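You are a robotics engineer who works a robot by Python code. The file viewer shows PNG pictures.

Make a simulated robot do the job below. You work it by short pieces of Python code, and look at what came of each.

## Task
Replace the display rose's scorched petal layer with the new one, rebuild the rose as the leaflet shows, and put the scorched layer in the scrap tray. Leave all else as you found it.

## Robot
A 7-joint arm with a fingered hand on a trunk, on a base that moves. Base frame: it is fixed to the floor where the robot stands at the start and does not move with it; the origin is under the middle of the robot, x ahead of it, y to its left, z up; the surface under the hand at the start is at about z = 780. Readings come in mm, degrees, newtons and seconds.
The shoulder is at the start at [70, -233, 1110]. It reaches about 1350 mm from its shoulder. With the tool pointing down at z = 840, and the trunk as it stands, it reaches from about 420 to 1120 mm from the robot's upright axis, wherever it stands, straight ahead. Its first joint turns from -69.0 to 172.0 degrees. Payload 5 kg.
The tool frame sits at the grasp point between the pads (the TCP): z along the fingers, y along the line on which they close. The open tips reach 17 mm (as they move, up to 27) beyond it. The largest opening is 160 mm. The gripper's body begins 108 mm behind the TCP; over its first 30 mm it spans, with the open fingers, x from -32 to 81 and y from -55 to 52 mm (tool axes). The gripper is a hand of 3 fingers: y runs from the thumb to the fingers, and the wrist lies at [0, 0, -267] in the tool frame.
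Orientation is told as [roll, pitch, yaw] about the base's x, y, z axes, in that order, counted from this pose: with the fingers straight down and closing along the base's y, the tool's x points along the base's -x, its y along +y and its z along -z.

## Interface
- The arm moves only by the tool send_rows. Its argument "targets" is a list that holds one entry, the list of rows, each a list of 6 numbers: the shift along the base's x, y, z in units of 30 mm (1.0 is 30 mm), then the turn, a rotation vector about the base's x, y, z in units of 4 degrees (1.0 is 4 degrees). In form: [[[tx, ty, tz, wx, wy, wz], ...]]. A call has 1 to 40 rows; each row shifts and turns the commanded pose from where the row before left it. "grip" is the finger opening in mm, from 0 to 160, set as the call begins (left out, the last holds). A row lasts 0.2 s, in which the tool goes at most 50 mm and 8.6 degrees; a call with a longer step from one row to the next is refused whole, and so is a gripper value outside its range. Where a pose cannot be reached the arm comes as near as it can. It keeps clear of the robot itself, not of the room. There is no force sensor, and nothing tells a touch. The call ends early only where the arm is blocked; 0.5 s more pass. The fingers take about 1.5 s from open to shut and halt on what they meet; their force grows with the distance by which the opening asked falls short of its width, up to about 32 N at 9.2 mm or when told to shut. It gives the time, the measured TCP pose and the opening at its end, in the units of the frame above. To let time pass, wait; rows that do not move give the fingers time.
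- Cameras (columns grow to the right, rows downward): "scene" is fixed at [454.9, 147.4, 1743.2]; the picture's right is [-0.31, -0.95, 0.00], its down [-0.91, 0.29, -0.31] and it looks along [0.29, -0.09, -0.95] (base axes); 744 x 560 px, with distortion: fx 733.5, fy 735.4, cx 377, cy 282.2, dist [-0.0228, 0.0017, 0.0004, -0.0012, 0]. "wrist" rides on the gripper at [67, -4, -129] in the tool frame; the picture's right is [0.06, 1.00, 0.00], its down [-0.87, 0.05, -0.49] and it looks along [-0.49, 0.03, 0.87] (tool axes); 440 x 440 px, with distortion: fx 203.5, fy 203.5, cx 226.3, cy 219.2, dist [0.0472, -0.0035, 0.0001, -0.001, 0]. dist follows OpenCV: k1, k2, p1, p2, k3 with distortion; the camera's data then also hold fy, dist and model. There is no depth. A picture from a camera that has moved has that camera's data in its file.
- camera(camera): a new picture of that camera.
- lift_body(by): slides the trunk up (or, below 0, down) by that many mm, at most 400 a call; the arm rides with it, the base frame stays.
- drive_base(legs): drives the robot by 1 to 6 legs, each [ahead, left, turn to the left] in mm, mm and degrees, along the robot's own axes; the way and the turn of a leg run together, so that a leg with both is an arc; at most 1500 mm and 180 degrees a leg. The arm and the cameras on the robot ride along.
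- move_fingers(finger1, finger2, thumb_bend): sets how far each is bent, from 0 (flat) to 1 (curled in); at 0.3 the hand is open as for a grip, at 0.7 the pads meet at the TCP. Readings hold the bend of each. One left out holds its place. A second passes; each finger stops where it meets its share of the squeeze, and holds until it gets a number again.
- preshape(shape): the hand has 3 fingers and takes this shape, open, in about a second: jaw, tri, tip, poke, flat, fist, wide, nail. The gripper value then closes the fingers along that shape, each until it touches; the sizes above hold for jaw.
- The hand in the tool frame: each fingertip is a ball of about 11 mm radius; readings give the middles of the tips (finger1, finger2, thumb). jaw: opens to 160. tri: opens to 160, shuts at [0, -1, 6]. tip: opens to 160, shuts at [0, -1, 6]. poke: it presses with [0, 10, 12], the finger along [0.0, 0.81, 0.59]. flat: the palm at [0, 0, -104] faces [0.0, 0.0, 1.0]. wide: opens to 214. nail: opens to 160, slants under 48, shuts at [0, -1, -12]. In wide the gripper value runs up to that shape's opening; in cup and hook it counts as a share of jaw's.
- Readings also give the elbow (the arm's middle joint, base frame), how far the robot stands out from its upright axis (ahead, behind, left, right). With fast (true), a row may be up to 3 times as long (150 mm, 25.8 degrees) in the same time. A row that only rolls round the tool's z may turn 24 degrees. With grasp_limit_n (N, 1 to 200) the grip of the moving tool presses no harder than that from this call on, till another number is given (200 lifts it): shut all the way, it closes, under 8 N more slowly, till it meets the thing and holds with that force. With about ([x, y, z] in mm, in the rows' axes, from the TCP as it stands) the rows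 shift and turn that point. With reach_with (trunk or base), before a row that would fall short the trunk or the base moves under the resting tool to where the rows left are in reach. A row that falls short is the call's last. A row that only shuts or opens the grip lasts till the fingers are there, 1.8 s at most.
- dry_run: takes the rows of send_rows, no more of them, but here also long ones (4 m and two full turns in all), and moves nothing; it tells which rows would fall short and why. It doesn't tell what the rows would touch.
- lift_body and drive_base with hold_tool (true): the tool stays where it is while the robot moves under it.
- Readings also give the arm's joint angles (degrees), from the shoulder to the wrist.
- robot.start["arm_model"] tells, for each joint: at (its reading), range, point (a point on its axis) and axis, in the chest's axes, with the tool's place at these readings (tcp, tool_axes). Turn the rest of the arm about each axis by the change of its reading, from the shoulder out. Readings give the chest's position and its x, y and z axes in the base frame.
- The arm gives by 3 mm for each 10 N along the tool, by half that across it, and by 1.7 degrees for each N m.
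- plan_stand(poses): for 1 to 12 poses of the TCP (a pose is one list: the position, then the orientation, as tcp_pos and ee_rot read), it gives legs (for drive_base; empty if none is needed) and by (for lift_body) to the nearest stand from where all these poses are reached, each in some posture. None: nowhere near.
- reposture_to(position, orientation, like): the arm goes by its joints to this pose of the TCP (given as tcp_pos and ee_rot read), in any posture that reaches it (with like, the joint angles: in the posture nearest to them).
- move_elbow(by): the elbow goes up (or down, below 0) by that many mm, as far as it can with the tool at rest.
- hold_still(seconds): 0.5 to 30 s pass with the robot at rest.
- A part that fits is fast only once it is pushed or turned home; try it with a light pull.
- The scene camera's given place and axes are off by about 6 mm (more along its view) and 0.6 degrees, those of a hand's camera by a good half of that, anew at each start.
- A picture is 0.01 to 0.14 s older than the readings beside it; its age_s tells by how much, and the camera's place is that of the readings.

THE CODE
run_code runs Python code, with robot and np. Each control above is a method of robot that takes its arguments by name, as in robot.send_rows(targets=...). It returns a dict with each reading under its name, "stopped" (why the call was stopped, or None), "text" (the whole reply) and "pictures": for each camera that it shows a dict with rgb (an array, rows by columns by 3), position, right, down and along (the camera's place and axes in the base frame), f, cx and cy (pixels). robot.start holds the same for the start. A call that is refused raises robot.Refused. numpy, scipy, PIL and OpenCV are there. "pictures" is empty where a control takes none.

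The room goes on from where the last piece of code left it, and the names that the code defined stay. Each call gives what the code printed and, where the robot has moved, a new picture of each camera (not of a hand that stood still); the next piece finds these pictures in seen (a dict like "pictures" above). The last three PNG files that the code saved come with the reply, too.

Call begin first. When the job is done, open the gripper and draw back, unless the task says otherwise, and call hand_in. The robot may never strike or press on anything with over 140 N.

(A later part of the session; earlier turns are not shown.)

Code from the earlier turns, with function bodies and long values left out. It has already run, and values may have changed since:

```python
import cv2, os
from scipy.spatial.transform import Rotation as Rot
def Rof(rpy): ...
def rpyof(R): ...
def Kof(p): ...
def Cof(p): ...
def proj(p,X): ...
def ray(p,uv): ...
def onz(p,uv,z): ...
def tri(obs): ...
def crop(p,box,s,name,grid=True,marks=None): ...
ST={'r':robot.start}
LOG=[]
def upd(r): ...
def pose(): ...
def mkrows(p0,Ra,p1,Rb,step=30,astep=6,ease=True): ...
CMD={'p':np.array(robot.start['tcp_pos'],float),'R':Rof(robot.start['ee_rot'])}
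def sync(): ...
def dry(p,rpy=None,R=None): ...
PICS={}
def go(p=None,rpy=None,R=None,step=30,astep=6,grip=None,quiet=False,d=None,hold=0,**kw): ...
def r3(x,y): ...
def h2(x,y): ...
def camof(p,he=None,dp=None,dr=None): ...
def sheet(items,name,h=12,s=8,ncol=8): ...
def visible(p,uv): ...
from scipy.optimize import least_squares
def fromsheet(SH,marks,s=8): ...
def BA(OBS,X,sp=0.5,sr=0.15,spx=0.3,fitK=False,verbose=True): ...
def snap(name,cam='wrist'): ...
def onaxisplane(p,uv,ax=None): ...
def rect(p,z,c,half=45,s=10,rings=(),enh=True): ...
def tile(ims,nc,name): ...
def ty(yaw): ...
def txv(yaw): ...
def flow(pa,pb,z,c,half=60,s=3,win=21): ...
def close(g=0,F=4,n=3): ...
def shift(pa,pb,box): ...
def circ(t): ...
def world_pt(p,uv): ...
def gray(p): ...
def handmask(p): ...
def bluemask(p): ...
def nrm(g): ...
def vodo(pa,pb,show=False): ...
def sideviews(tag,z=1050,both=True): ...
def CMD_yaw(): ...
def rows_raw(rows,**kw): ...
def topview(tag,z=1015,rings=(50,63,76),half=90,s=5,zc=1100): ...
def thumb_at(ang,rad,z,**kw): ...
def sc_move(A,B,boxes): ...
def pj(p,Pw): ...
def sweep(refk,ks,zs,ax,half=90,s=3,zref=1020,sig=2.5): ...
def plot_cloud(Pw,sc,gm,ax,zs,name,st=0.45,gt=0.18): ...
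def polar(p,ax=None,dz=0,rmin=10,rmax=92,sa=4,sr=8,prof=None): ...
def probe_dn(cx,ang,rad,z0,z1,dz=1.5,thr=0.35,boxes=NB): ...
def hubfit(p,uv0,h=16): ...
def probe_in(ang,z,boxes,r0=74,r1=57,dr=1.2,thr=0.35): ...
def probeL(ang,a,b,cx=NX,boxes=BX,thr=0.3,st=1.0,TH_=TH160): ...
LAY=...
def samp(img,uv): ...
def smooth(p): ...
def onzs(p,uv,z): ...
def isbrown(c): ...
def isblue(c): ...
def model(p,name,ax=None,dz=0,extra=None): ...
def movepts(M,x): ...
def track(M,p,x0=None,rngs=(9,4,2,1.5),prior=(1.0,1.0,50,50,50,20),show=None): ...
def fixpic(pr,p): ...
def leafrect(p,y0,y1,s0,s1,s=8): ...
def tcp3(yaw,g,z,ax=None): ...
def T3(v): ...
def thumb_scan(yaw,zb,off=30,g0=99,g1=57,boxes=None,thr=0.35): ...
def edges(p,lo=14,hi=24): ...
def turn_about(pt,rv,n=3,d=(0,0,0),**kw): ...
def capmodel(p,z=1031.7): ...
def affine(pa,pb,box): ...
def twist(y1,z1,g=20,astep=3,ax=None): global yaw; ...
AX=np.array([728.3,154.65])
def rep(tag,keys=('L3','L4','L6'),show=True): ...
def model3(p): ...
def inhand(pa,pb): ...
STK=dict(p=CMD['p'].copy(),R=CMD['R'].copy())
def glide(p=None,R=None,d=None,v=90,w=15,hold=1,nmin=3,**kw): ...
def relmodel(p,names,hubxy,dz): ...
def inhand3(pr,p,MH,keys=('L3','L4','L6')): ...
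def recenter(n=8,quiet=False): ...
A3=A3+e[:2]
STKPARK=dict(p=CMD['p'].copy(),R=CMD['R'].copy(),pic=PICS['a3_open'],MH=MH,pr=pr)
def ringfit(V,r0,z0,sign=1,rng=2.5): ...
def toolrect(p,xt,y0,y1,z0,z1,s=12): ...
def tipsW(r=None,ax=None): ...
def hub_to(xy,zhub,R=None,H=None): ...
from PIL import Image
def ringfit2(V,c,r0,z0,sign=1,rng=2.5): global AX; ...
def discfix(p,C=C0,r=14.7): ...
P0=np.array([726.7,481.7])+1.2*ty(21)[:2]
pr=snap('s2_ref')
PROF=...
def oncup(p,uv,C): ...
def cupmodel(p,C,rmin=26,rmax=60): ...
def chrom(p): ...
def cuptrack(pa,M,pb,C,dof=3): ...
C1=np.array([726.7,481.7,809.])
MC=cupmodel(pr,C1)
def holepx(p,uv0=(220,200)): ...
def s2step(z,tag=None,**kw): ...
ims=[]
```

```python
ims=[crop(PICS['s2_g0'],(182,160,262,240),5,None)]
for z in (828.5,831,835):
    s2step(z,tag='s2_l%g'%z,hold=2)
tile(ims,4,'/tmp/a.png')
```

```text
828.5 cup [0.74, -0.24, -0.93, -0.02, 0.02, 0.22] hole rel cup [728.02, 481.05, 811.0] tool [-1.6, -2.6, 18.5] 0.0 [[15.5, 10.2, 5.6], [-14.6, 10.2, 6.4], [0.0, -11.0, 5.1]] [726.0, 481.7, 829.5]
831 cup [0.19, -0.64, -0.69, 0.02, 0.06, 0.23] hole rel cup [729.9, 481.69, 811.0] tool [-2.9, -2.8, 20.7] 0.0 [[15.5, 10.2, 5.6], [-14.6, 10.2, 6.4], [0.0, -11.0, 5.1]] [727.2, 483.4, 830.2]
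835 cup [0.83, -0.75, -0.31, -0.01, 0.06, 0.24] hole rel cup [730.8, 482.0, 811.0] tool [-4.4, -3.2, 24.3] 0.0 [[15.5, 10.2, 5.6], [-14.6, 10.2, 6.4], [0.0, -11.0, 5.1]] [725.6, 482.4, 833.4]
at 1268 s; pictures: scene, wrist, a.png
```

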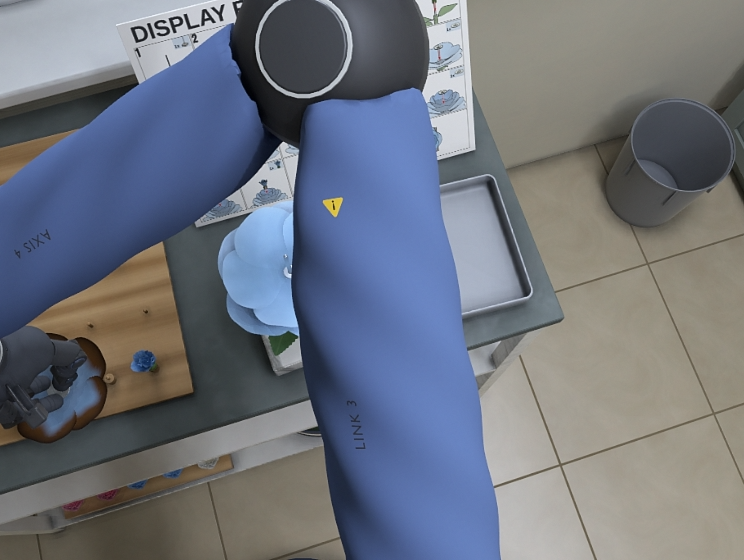

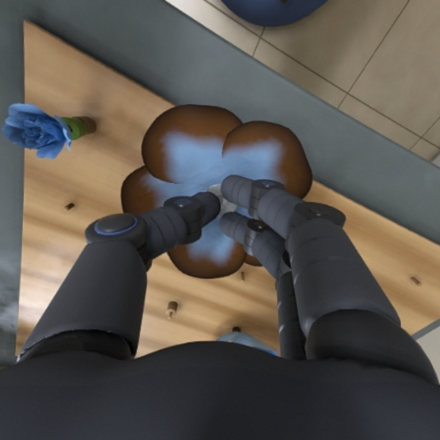

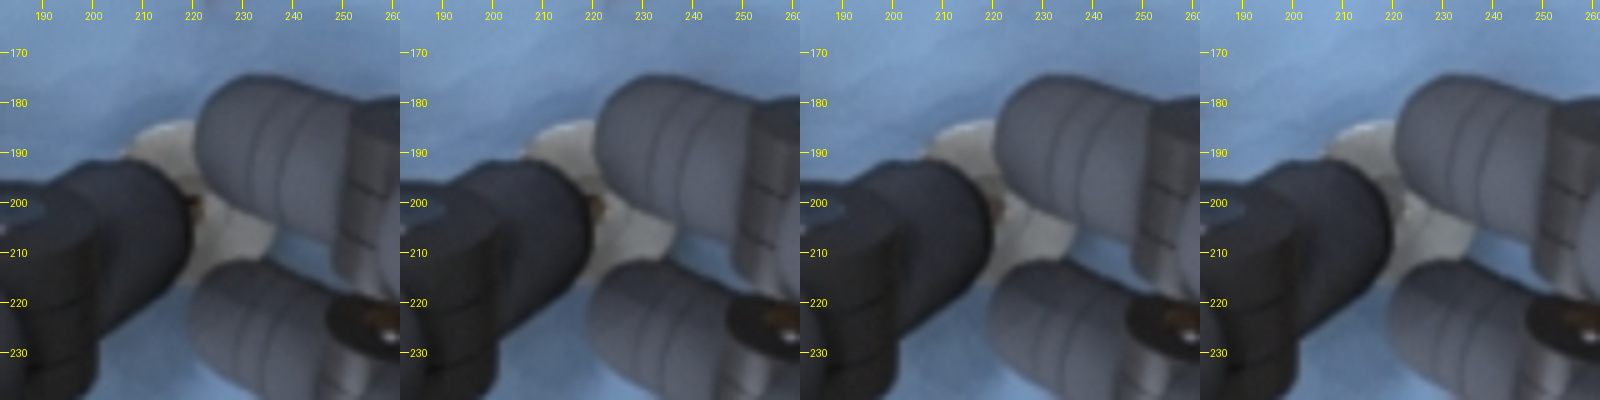

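```python
glide(d=[0,0,25],v=40); p=snap('s2_up'); ims=[crop(p,(182,160,262,240),5,None)]
glide([726.5,470,1110],v=110)
glide([AX[0],AX[1]+3,1110],v=110); p=snap('s2_over'); ims.append(crop(p,(182,160,262,240),5,None))
for z in (1100,1092,1086): go([AX[0],AX[1]+3,z],step=8,hold=1,quiet=True)
recenter(3); print(ST['r']['fingertips'],ST['r']['ee_rot'])
RV=[]
for k,(a,b) in enumerate([(0,0),(-45,0),(-30,35),(-30,-35)]):
    xy=AX+3*ty(21)[:2]+a*txv(21)+b*ty(21)[:2]
    glide([xy[0],xy[1],1080],v=60,hold=2); p=snap('s2rod_%d'%k); RV.append(p)
    m=pj(p,np.array([[AX[0],AX[1],982.5],[AX[0],AX[1],1034.5]])); c=m.mean(0).astype(int)
    ims.append(crop(p,(c[0]-40,c[1]-40,c[0]+40,c[1]+40),5,None,marks=m))
tile(ims,3,'/tmp/a.png')
```

```text
recentered [-0.6  0.3 -1. ] rot err [ 0.2  0.1 -0.1]
[[15.5, 10.2, 5.6], [-14.6, 10.2, 6.4], [0.0, -11.0, 5.1]] [-0.3, 0.0, 20.9]
at 1288 s; pictures: scene, wrist, a.png
```

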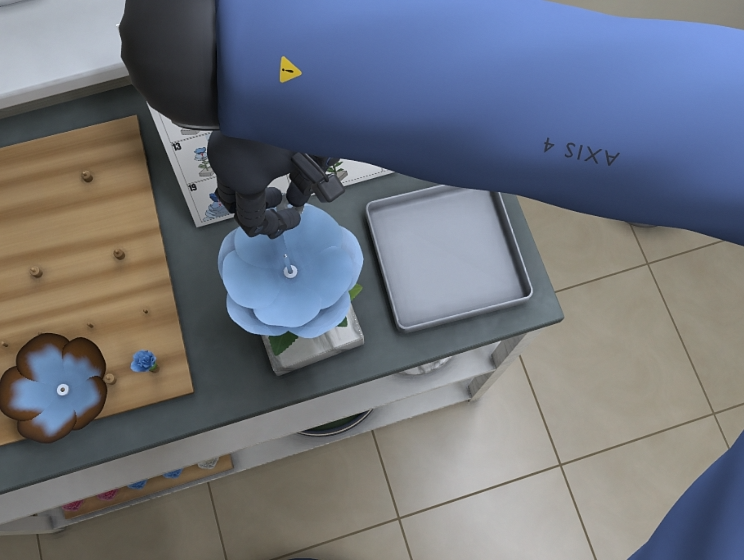

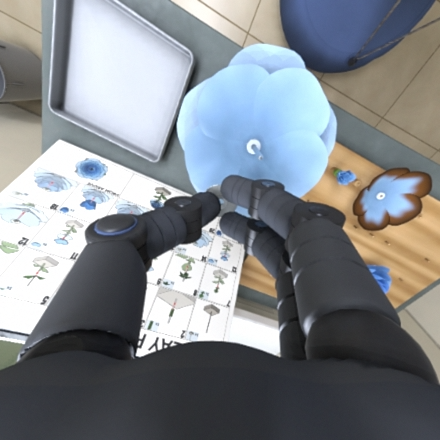

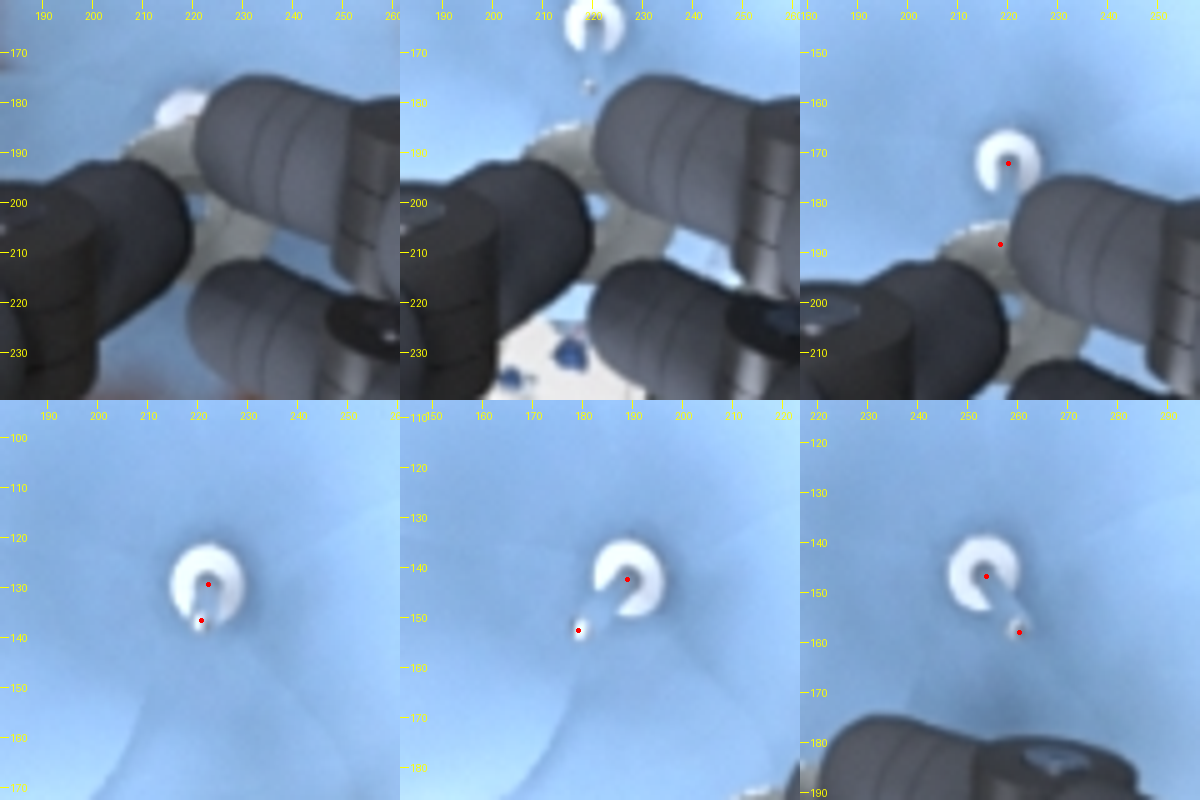

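```python
p=PICS['s2_over']
crop(p,(204,180,240,220),22,'/tmp/b.png',marks=[(219,200.8)])
def tool_on(p,uv,zt):
    o,d=ray(p,np.array(uv,float)); o=(o-p['cp'])@p['cR']; d=d@p['cR']; return o+d*(zt-o[2])/d[2]
print('hole',tool_on(p,(219,200.8),17))
# disc outline fit in the tool frame
def outline_fit(p,zt=17.2,r=14.7,arcs=((75,125),(-38,-8))):
    x=np.array([0,-3.0]); 
    an=np.radians(np.concatenate([np.arange(a,b,3) for a,b in arcs]))
    for it in range(3):
        P=lambda x,rr: pj(p,p['cp']+np.c_[x[0]+rr*np.sin(an),x[1]+rr*np.cos(an),zt+0*an]@p['cR'].T)
        uv=P(x,r); nn=P(x,r+1)-uv; sc=np.linalg.norm(nn,axis=1); nn/=sc[:,None]
        ss=np.arange(-3,3.01,0.1); a_=samp(p['rgb'].astype(np.float32),uv[:,None]+ss[None,:,None]*nn[:,None]); c=(a_[...,2]-a_[...,0])/a_.sum(-1)
        g=(c[:,10:]-c[:,:-10]); w=np.clip(g-0.6*g.max(1,keepdims=True),0,None); s_=(w*(ss[10:]+ss[:-10])/2).sum(1)/w.sum(1)/sc
        x=x+np.linalg.lstsq(np.c_[np.sin(an),np.cos(an)],s_,rcond=None)[0]
    return x
for k in ('s2_g8','s2_g4','s2_g0','s2_l835','s2rod_0'):
    q=PICS[k]; print(k,outline_fit(q,arcs=((95,130),(-30,-8))).round(2), tool_on(q,holepx(q),16).round(2))
def ringoff(p,C,r,skip=50,rng=3):
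    th=np.radians(np.arange(0,360,6)); C=np.array(C,float); c=C.copy(); rr=r
    d=p['position'][:2]-C[:2]; a0=np.arctan2(-d[1],-d[0]); th=th[np.abs((th-a0+np.pi)%(2*np.pi)-np.pi)>np.radians(skip)]
    for it in range(4):
        P=lambda rr: pj(p,np.c_[c[0]+rr*np.cos(th),c[1]+rr*np.sin(th),c[2]+0*th])
        uv=P(rr); nn=P(rr+1)-uv; sc=np.linalg.norm(nn,axis=1); nn/=sc[:,None]
        ss=np.arange(-rng,rng+.01,0.1); a_=samp(p['rgb'].astype(np.float32),uv[:,None]+ss[None,:,None]*nn[:,None])[...,0]
        g=-(a_[:,10:]-a_[:,:-10]); ok=(g.max(1)>12)&(a_.min(1)>90); w=np.clip(g-0.6*g.max(1,keepdims=True),0,None); s_=(w*(ss[10:]+ss[:-10])/2).sum(1)/(w.sum(1)+1e-9)/sc
        x=np.linalg.lstsq(np.c_[np.cos(th),np.sin(th),np.ones(len(th))][ok],s_[ok],rcond=None)[0]; c[:2]+=x[:2]; rr+=x[2]
    return c[:2]-C[:2],rr,ok.sum()
for q in RV+[PICS['s2_over']]: print(ringoff(q,[AX[0],AX[1],982.5],7))
```

```text
hole [ 0.3 -1.4 17. ]
s2_g8 [ 0.5 -0.3] [-0.3 -2.7 16. ]
s2_g4 [ 1.3 -1. ] [ 0.5 -3.3 16. ]
s2_g0 [ 0.4 -0.5] [-0.4 -2.4 16. ]
s2_l835 [ 0.3 -0.7] [-0.6 -3.  16. ]
s2rod_0 [-0.2 -1.9] [-0.4 -3.3 16. ]
(array([ 0.1, -0.1]), np.float64(7.3657871970089115), np.int64(38))
(array([ 0.3, -0.2]), np.float64(7.5013691708083154), np.int64(43))
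(array([-0.1,  0.2]), np.float64(7.464933490824168), np.int64(43))
(array([-0.2, -0.9]), np.float64(7.47787270873091), np.int64(43))
(array([ 0.5, -1. ]), np.float64(7.5455616742769696), np.int64(43))
at 1288 s; pictures: b.png
```

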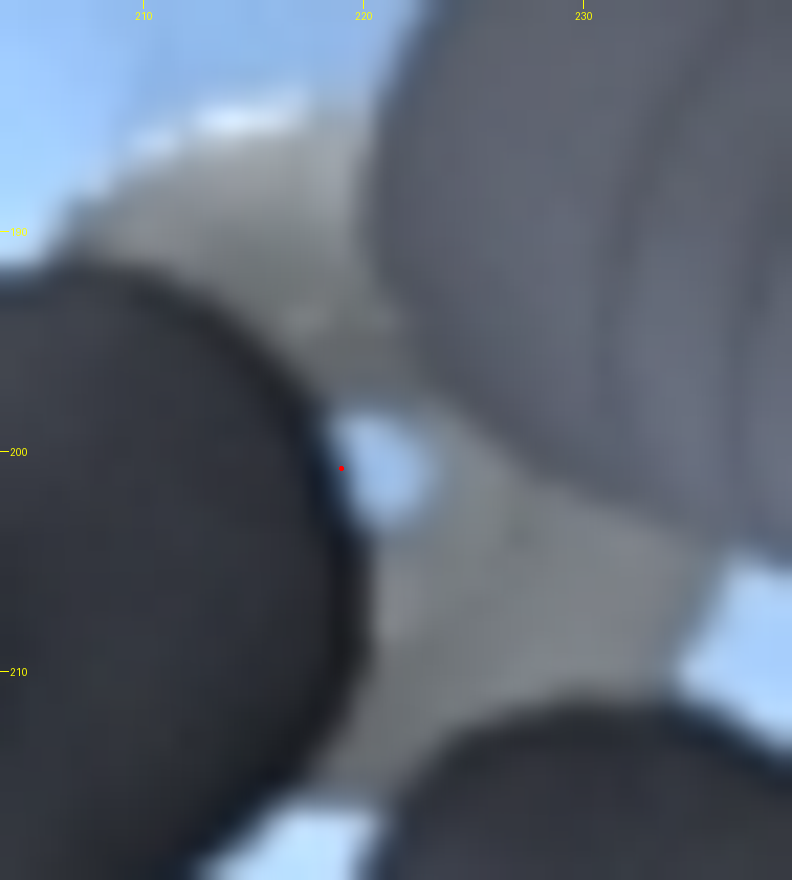

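```python
print(tool_on(PICS['s2_over'],(220.0,200.9),17))
HT=np.array([0.3,-0.65,17.])
def s2rod(zt,tag,corr=np.zeros(2),**kw):
    P=hub_to(AX+corr,zt-17,H=HT); go(P,step=5,hold=kw.pop('hold',2),quiet=True,**kw); p=snap(tag)
    off,rr,n=ringoff(p,[AX[0],AX[1],982.5],7.4); hole=p['cp']+p['cR']@HT
    m=pj(p,np.array([[AX[0]+off[0],AX[1]+off[1],982.5],[AX[0]+off[0],AX[1]+off[1],1034.5]]))
    print(zt,'rod-hole',(AX+off-hole[:2]).round(2),'r',round(rr,2),n,'disc',outline_fit(p,arcs=((95,130),(-30,-8))).round(2),ST['r']['fingertips'],ST['r']['tcp_pos'])
    ims.append(crop(p,(195,168,245,222),8,None,marks=m[:1])); return AX+off-hole[:2]
ims=[]
glide(hub_to(AX,1070-17,H=HT),v=50)
for z in (1064,1060,1057): s2rod(z,'s2r_%g'%z)
tile(ims,3,'/tmp/a.png')
```

```text
[ 0.2 -0.6 17. ]
1064 rod-hole [-0.3 -0.3] r 7.5 34 disc [-0.1 -1.6] [[15.5, 10.2, 5.6], [-14.6, 10.2, 6.4], [0.0, -11.0, 5.1]] [727.9, 155.6, 1064.0]
1060 rod-hole [-0.3 -0.4] r 7.5 33 disc [-0.1 -1.6] [[15.5, 10.2, 5.6], [-14.6, 10.2, 6.4], [0.0, -11.0, 5.1]] [729.8, 156.0, 1060.4]
1057 rod-hole [-0.6  0.2] r 7.45 31 disc [-0.2 -1.6] [[15.5, 10.2, 5.6], [-14.6, 10.2, 6.4], [0.0, -11.0, 5.1]] [729.5, 153.9, 1058.2]
at 1293 s; pictures: scene, wrist, a.png
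```

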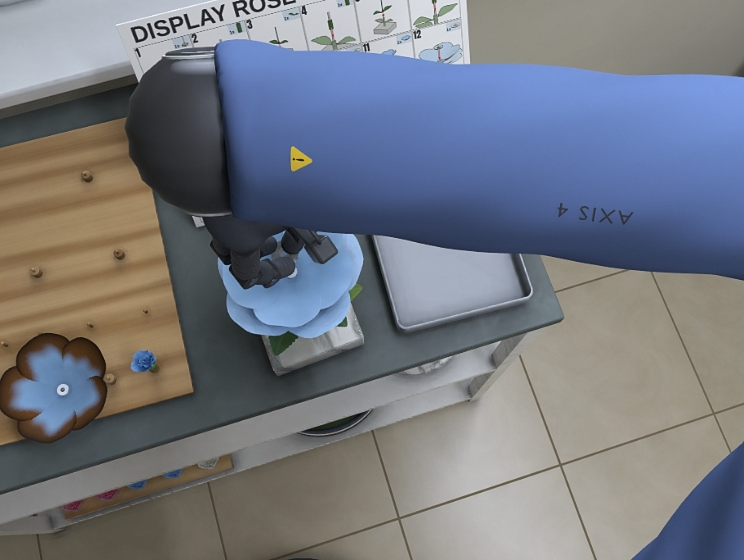

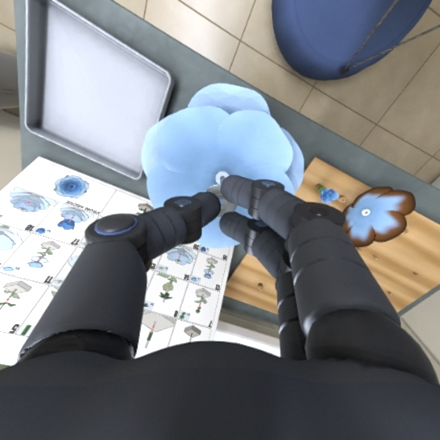

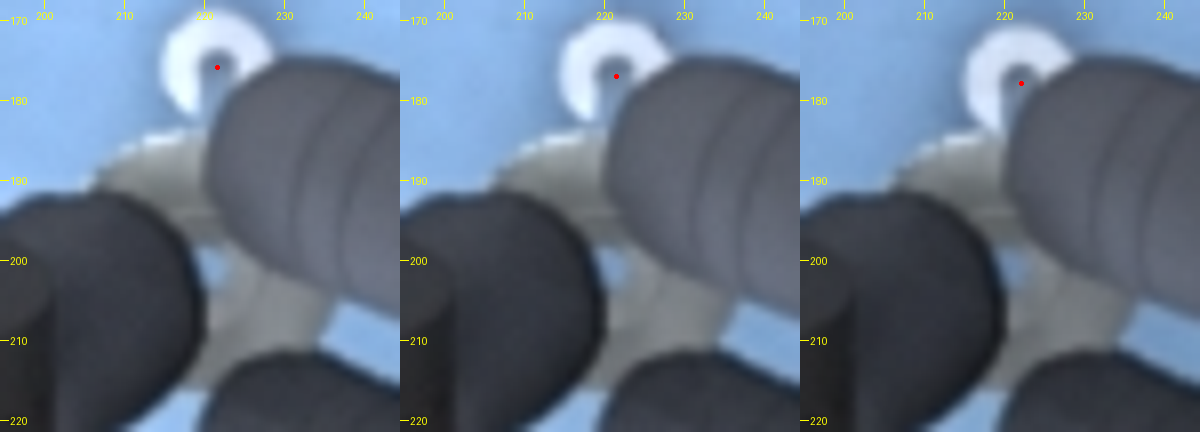

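```python
HT=np.array([0.2,-0.8,17.]); ims=[]
for z in (1055,1053.5,1052,1050.5): s2rod(z,'s2r_%g'%z,corr=np.array([-0.4,-0.15]))
tile(ims,4,'/tmp/a.png')
```

```text
1055 rod-hole [ 0.1 -0.4] r 7.44 31 disc [-0.4 -1.6] [[15.5, 10.2, 5.6], [-14.6, 10.2, 6.4], [0.0, -11.0, 5.1]] [728.1, 154.2, 1055.1]
1053.5 rod-hole [-0.5 -0.5] r 7.37 31 disc [-0.3 -1.6] [[15.5, 10.2, 5.6], [-14.6, 10.2, 6.4], [0.0, -11.0, 5.1]] [729.4, 156.5, 1054.5]
1052 rod-hole [ 0.  -0.1] r 7.31 29 disc [-0.3 -1.6] [[15.5, 10.2, 5.6], [-14.6, 10.2, 6.4], [0.0, -11.0, 5.1]] [728.1, 154.9, 1053.0]
1050.5 rod-hole [0.7 0.1] r 7.89 28 disc [-0.3 -1.5] [[15.5, 10.2, 5.6], [-14.6, 10.2, 6.4], [0.0, -11.0, 5.1]] [727.5, 155.4, 1051.7]
at 1296 s; pictures: scene, wrist, a.png
```

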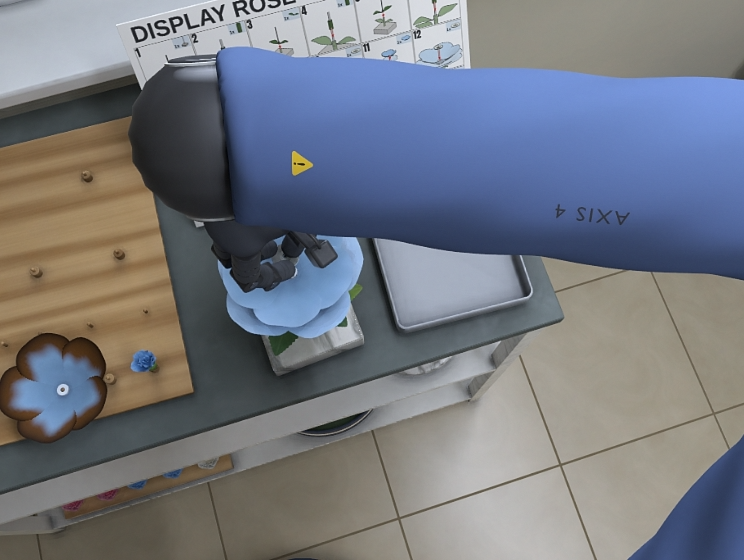

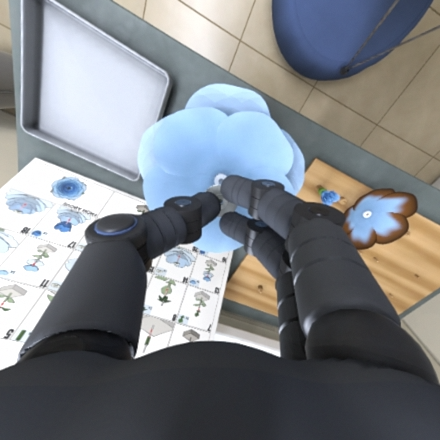

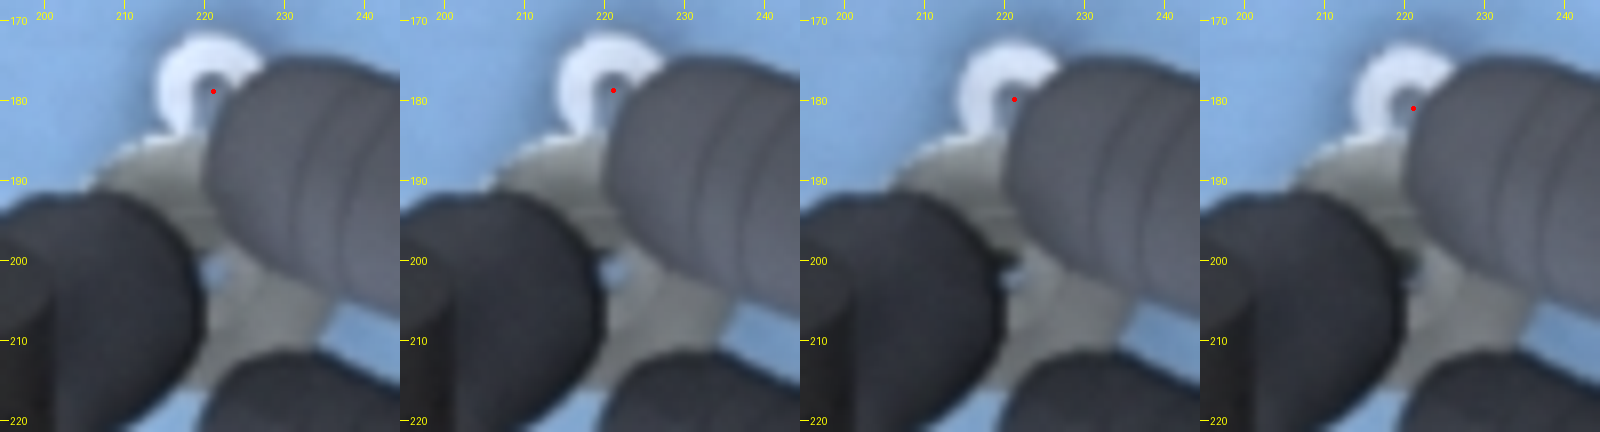

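```python
ims=[]; p0=PICS['s2r_1055']
for z in (1048.7,1047,1045.5):
    s2rod(z,'s2r_%g'%z,corr=np.array([-0.3,-0.15])); print('  vodo',vodo(p0,PICS['s2r_%g'%z])[0].round(2))
for z in (1053.5,1052,1050.5): print(z,vodo(p0,PICS['s2r_%g'%z])[0].round(2))
ims=[Image.fromarray(np.clip((np.asarray(i)/255.)**0.7*255,0,255).astype(np.uint8)) for i in ims]
tile(ims,3,'/tmp/a.png')
```

```text
1048.7 rod-hole [-0.2  0.3] r 7.83 29 disc [-0.4 -1.5] [[15.5, 10.2, 5.6], [-14.6, 10.2, 6.4], [0.0, -11.0, 5.1]] [728.6, 154.6, 1049.2]
  vodo [ 0.2 -0.3  0.1  0.   0.  -0. ]
1047 rod-hole [0.4 0.6] r 7.94 27 disc [-0.2 -1.4] [[15.5, 10.2, 5.6], [-14.6, 10.2, 6.4], [0.0, -11.0, 5.1]] [727.2, 154.5, 1048.2]
  vodo [-0.2 -0.6 -0.1  0.  -0.   0. ]
1045.5 rod-hole [ 0.6 -0.2] r 7.45 28 disc [-0.3 -1.4] [[15.5, 10.2, 5.6], [-14.6, 10.2, 6.4], [0.0, -11.0, 5.1]] [727.2, 154.5, 1045.4]
  vodo [-0.4 -0.5 -1.1  0.  -0.1  0. ]
1053.5 [ 0.6  0.1  0.1 -0.   0.  -0. ]
1052 [-0.  -0.5 -0.1  0.   0.   0. ]
1050.5 [-0.2 -0.  -0.2 -0.   0.   0. ]
at 1298 s; pictures: scene, wrist, a.png
```

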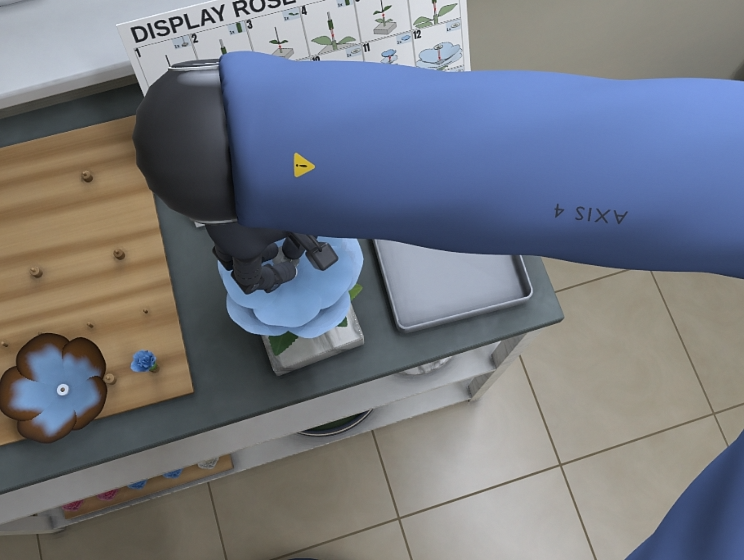

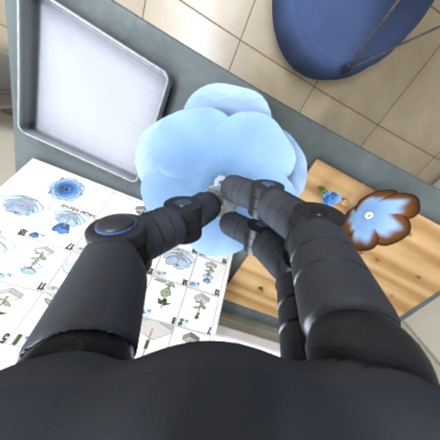

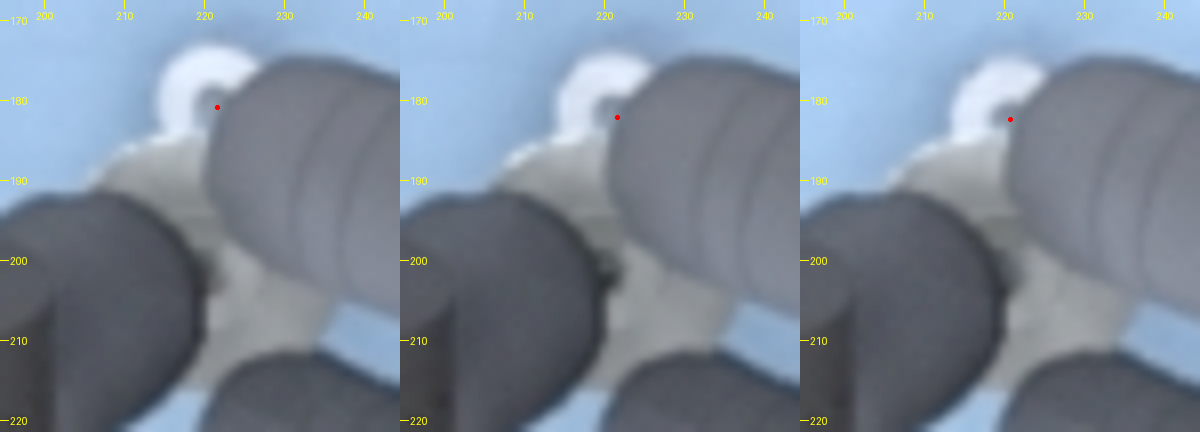

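```python
print(ST['r']['bend'])
r=upd(robot.move_fingers(thumb_bend=0.655)); print(r['text'])
p=snap('s2_thumb'); 
crop(p,(190,163,250,227),12,'/tmp/a.png')
```

```text
[0.7, 0.7, 0.7]
time_s: 1299.6
tcp_pos: [727.0, 154.6, 1044.0]
ee_rot: [-0.3, 0.0, 20.9]
opening: 16.6
shape: fingers
bend: [0.7, 0.7, 0.67]
fingertips: [[15.5, 10.2, 5.6], [-14.8, 11.8, 6.9], [0.0, -16.5, 4.7]]
joint angles: [148.6, 41.7, -125.9, 126.1, -72.1, 36.8, 55.2]
elbow: [462.5, -191.0, 1473.9]
trunk travel left (down, up): [-500.0, 440.0]
robot x, y, heading: [152.5, 395.6, -0.1]
stands out: [637.0, 280.0, 280.0, 686.0]
chest position: [155.5, 389.9, 1109.0]
chest axes: [[1.0, -0.0071, -0.0032], [0.0071, 1.0, 0.004], [0.0032, -0.004, 1.0]]
at 1300 s; pictures: scene, wrist, a.png
```

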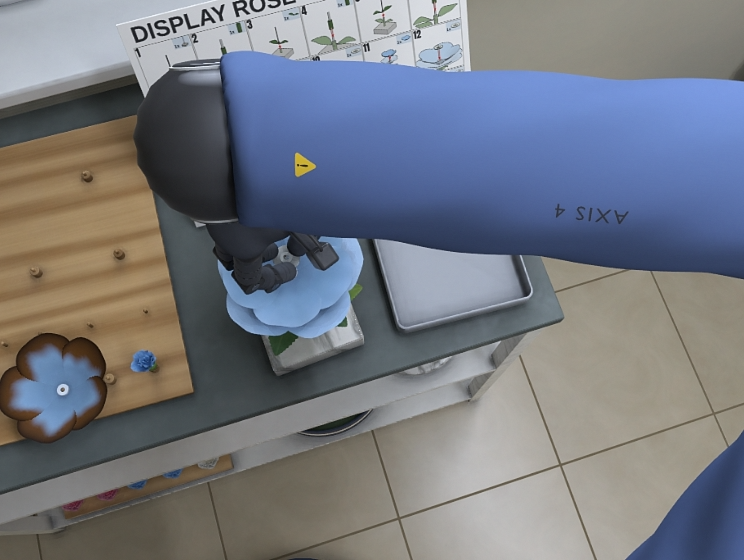

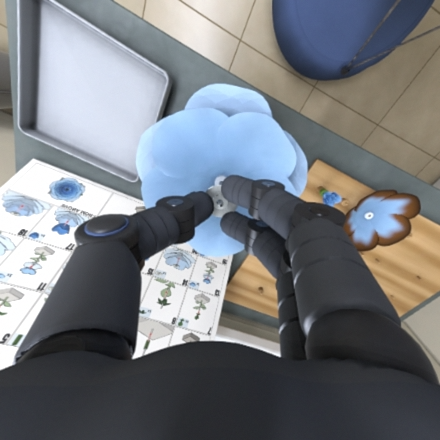

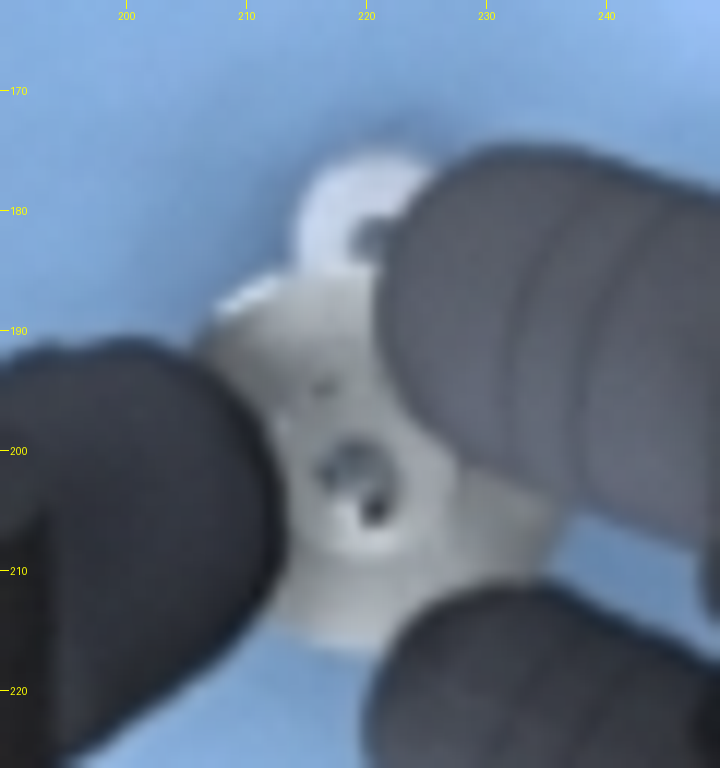

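```python
ims=[]
for z in (1038,1022,1012,1007):
    glide([CMD['p'][0],CMD['p'][1],z],v=15); p=snap('s2dn_%g'%z); print(z,vodo(p0,p)[0].round(2),ST['r']['fingertips'])
    ims.append(crop(p,(190,163,250,227),6.5,None))
tile(ims,4,'/tmp/a.png')
```

```text
1038 [-0.9 -1.1 -1.4 -0.1 -0.   0.1] [[15.5, 10.2, 5.6], [-14.8, 11.8, 6.9], [0.0, -20.8, 5.2]]
1022 [ 0.3  0.4 -1.5 -0.1  0.  -0.2] [[15.5, 10.2, 5.6], [-14.8, 11.8, 6.9], [0.0, -20.8, 5.2]]
1012 [-0.8 -1.3 -0.7  0.  -0.   0.1] [[15.5, 10.2, 5.6], [-14.8, 11.8, 6.9], [0.0, -20.8, 5.2]]
1007 [ 0.3 -1.9 -1.7  0.   0.1  0.1] [[15.5, 10.2, 5.6], [-14.8, 11.8, 6.9], [0.0, -20.8, 5.2]]
at 1306 s; pictures: scene, wrist, a.png
```

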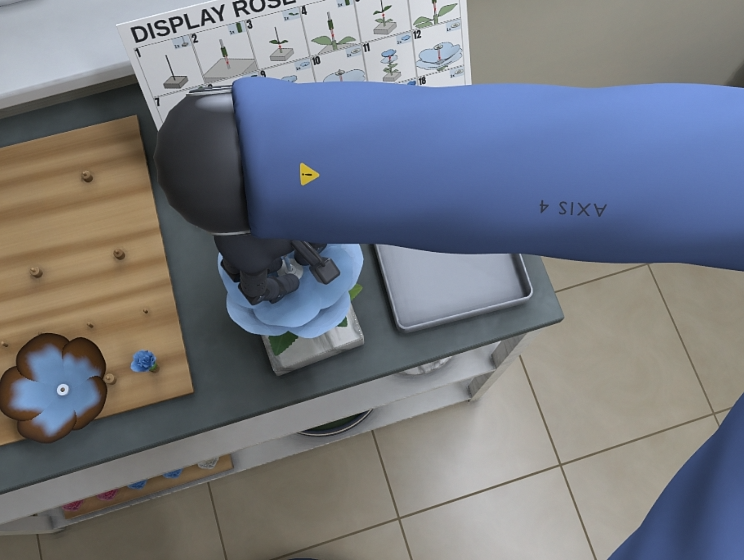

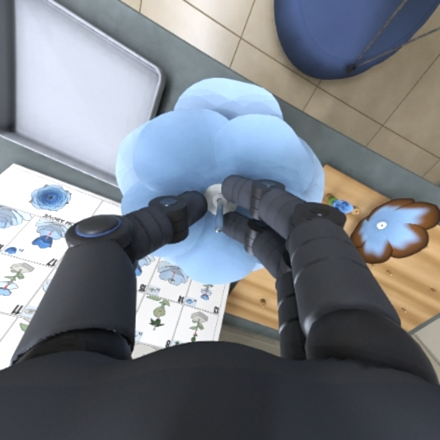

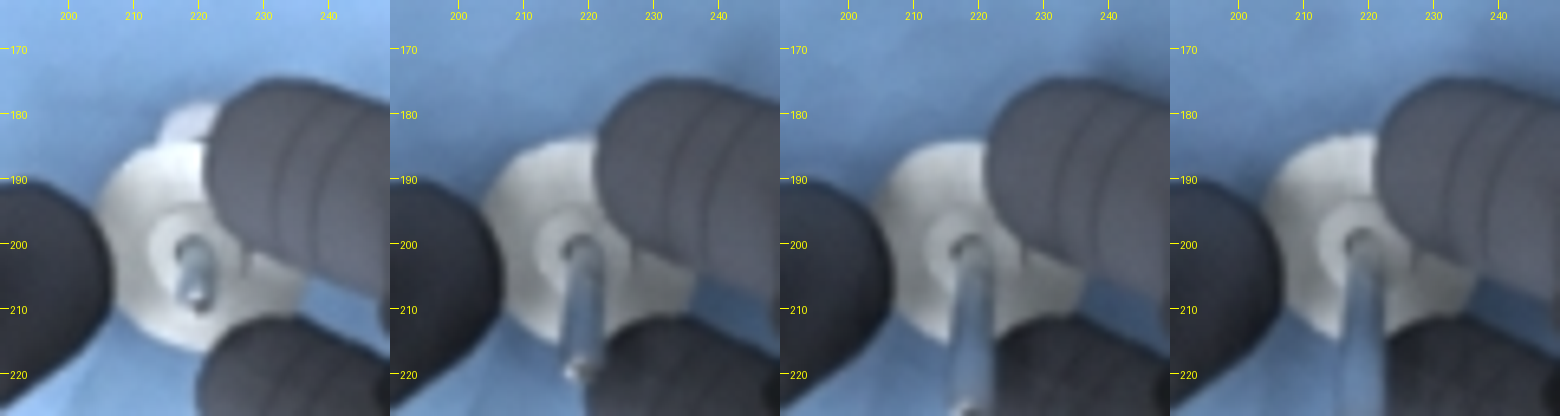

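```python
go(d=[0,0,1],hold=1,quiet=True)
r=upd(robot.move_fingers(finger1=0.66,finger2=0.66)); r=upd(robot.hold_still(seconds=1.0)); print(r['fingertips'])
p=snap('s2_rel'); ims=[crop(p,(190,163,250,227),6.5,None)]
glide(d=[0,0,15],v=15); p=snap('s2_rel2'); ims.append(crop(p,(190,163,250,227),6.5,None))
tile(ims,2,'/tmp/a.png')
```

```text
[[15.2, 18.0, 6.2], [-15.1, 18.6, 7.4], [0.0, -20.8, 5.2]]
at 1311 s; pictures: scene, wrist, a.png
```

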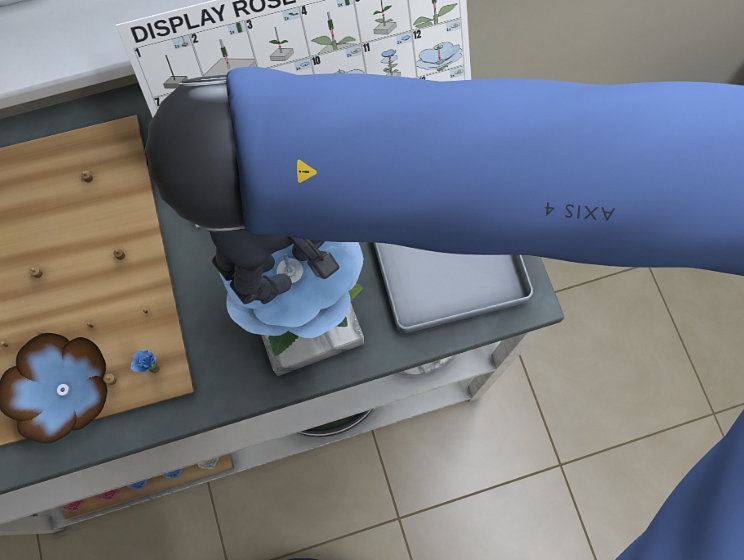

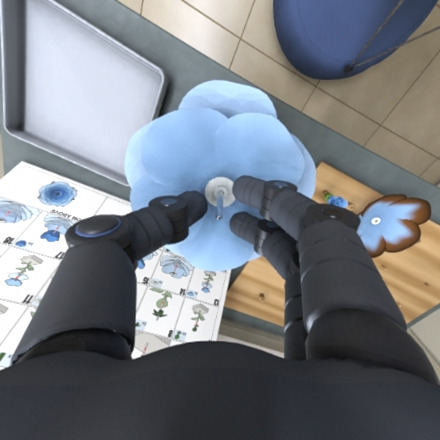

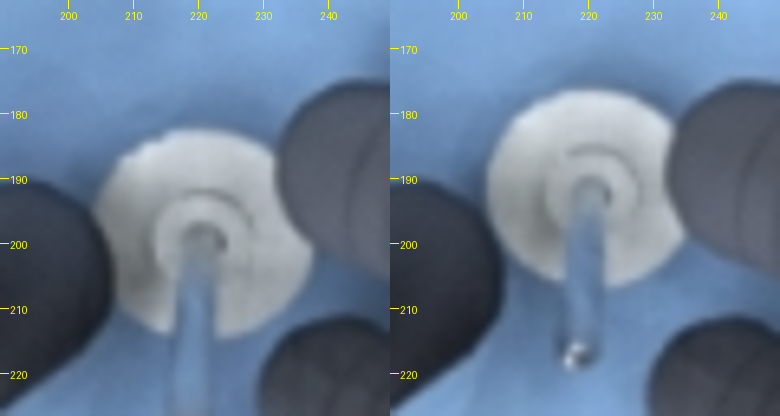

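```python
glide([CMD['p'][0],CMD['p'][1],1075],v=40)
upd(robot.preshape(shape='jaw')); go(grip=150,hold=2,quiet=True,grasp_limit_n=200)
V2=[]
for k,(a,b) in enumerate([(30,0),(-70,0),(-30,45),(-30,-45)]):
    xy=AX+a*txv(21)+b*ty(21)[:2]
    go([xy[0],xy[1],1062],quiet=True,hold=2); V2.append(snap('s2on_%d'%k))
print(ringfit(V2,14.6,985))
go([790,155,1110],[0,0,0],quiet=True,hold=2); yaw=0
recenter(5); go([790,155,1110],[0,0,0],hold=2); p=snap('top_S2')
polar(p,rmin=45,rmax=92).save('/tmp/a.png')
print(STKPARK['p'],Rot.from_matrix(STKPARK['R']@Rof([0,0,-27]).T).as_rotvec(degrees=True),STKPARK.keys(),STK.keys(),STK['p'],A3)
print(LAY)
print([k for k in PICS if k.startswith(('a3','stk','st_','sight'))])
```

```text
(array([728.9, 154.6, 983.1,  14.8]), np.float64(0.2032195034080473))
recentered [-0.1 -0.5  0.5] rot err [ 0.2 -0.  -0.1]
t 1322.7 cmd [ 790.  155. 1110.] rot [0.2, 0.0, -0.1] open 151.0 err [-0.2 -0.3 -0.6] [ 0.2 -0.  -0.1]
[913.9 588.5 843.2] [ 1.4 -0.1  0. ] dict_keys(['p', 'R', 'pic', 'MH', 'pr']) dict_keys(['p', 'R']) [ 727.7  152.2 1095.4] [914.5 590.9]
{'L1': (986, 66, 86, 968), 'L2': (1008, 55, 76, 978.5), 'L3': (1024, 46, 64, 989), 'L4': (1038, 37, 52, 999.5), 'L5': (1047, 29, 40, 1010), 'L6': (1053, 20, 30, 1020.5), 'bud': (1063, 0, 19, 1025), 'N': (1008, 55, 76, 978.5)}
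['a3', 'sight_rod', 'sight_A3', 'a3_ref', 'a3_853', 'a3b_855', 'a3b_853', 'a3b_851.5', 'a3_849.5', 'a3_848', 'a3_846.5', 'a3_845', 'a3_843.5', 'a3_842.5', 'a3_841.5', 'a3_840.5', 'a3_839.7', 'a3_seat', 'a3_o108', 'a3_o114', 'a3_o122', 'a3_open', 'sight_F3_890', 'sight_F3_886', 'sight_F3_882', 'sight_F3_878', 'sight_rod1088', 'sight_rod1084', 'sight_rod1080', 'sight_rod1076']
at 1323 s; pictures: scene, wrist, a.png
```

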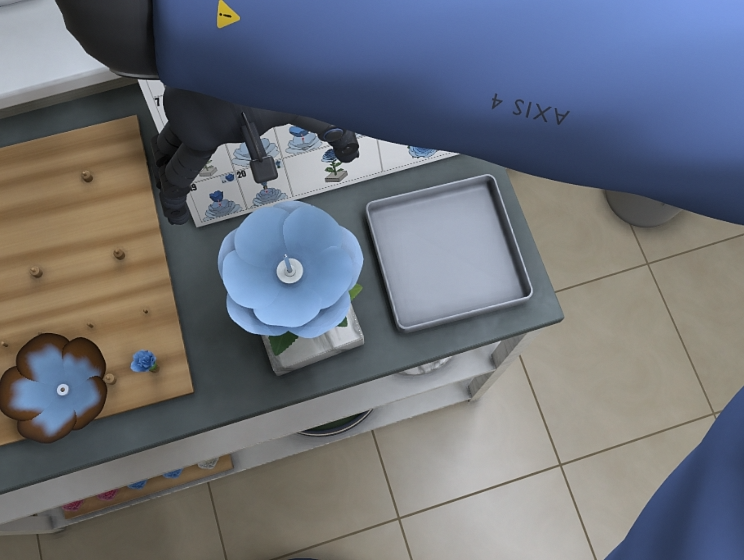

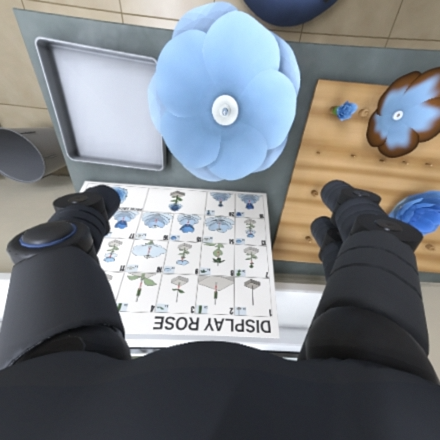

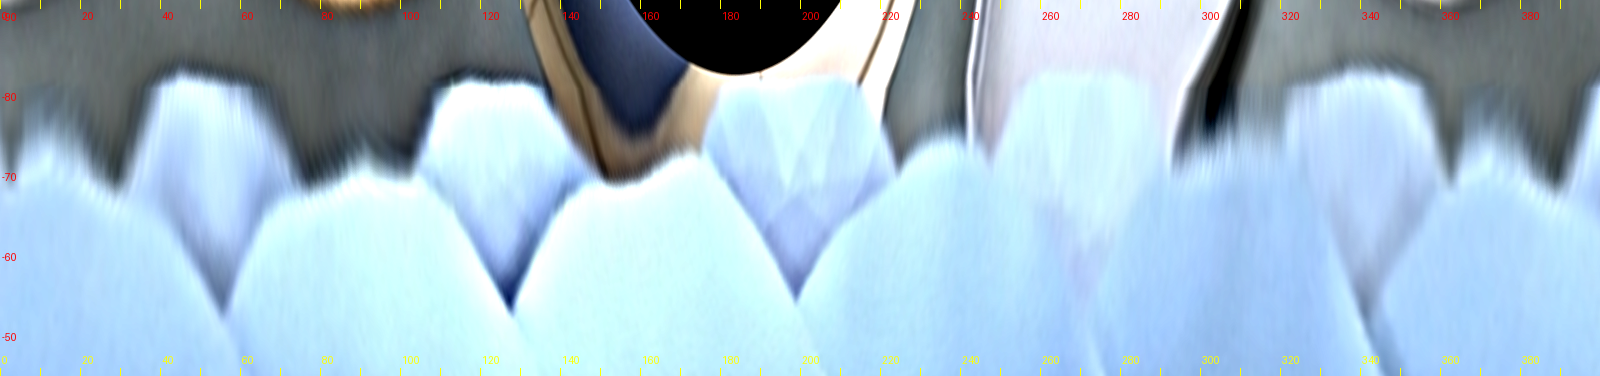

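```python
go([850,400,1130],[0,0,-27],quiet=True); yaw=-27
Pk=STKPARK['p'].copy(); Rk=STKPARK['R']
go(Pk+[0,0,130],R=Rk,grip=124,quiet=True)
for dz in (70,62,55,48): go(Pk+[0,0,dz],quiet=True,hold=1)
recenter(4); print(LOG[-1][3])
go(Pk+[0,0,45],hold=2); p=snap('stk_over')
go(Pk+[0,0,15],step=8,hold=2); p1=snap('stk_15')
pa=PICS['a3_open']; print(pa['cp'],pa['tcp'],pa['tips'])
for k in ('a3_seat','a3_o108','a3_o114','a3_o122','a3_ref'): print(k,PICS[k]['cp'],PICS[k]['tcp'],PICS[k]['tips'][:,1])
tile([crop(x,(110,100,330,300),3.5,None) for x in (pa,p1,PICS['a3_seat'],STKPARK['pr'])],2,'/tmp/a.png')
```

```text
recentered [-0.5 -1.1 -0.4] rot err [-0.  -0.  -0.2]
[-0.1  0.  -0.2]
t 1331.0 cmd [913.9 588.5 888.2] rot [1.2, 0.6, -27.2] open 122.5 err [1.1 0.  0.9] [-0.1  0.  -0.2]
t 1332.5 cmd [913.9 588.5 858.2] rot [1.4, 0.4, -27.2] open 122.5 err [ 1.   0.  -0.5] [-0.  -0.2 -0.2]
[914.  586.7 839.7] [913.7 586.7 841.4] [[ 15.3  70.7   5.8]
 [-14.7  70.8   5.6]
 [  0.6 -73.1   5.2]]
a3_seat [914.  586.7 839.7] [913.9 587.8 842.8] [ 62.2  63.5 -64.7]
a3_o108 [914.  586.7 839.7] [913.7 586.7 841.4] [ 62.8  64.4 -65.4]
a3_o114 [914.  586.7 839.7] [913.7 586.7 841.4] [ 67.   67.4 -69.5]
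a3_o122 [914.  586.7 839.7] [913.7 586.7 841.4] [ 70.7  70.8 -73.1]
a3_ref [914.3 586.2 857. ] [914.4 588.8 861.5] [ 62.2  63.5 -64.7]
at 1333 s; pictures: scene, wrist, a.png
```

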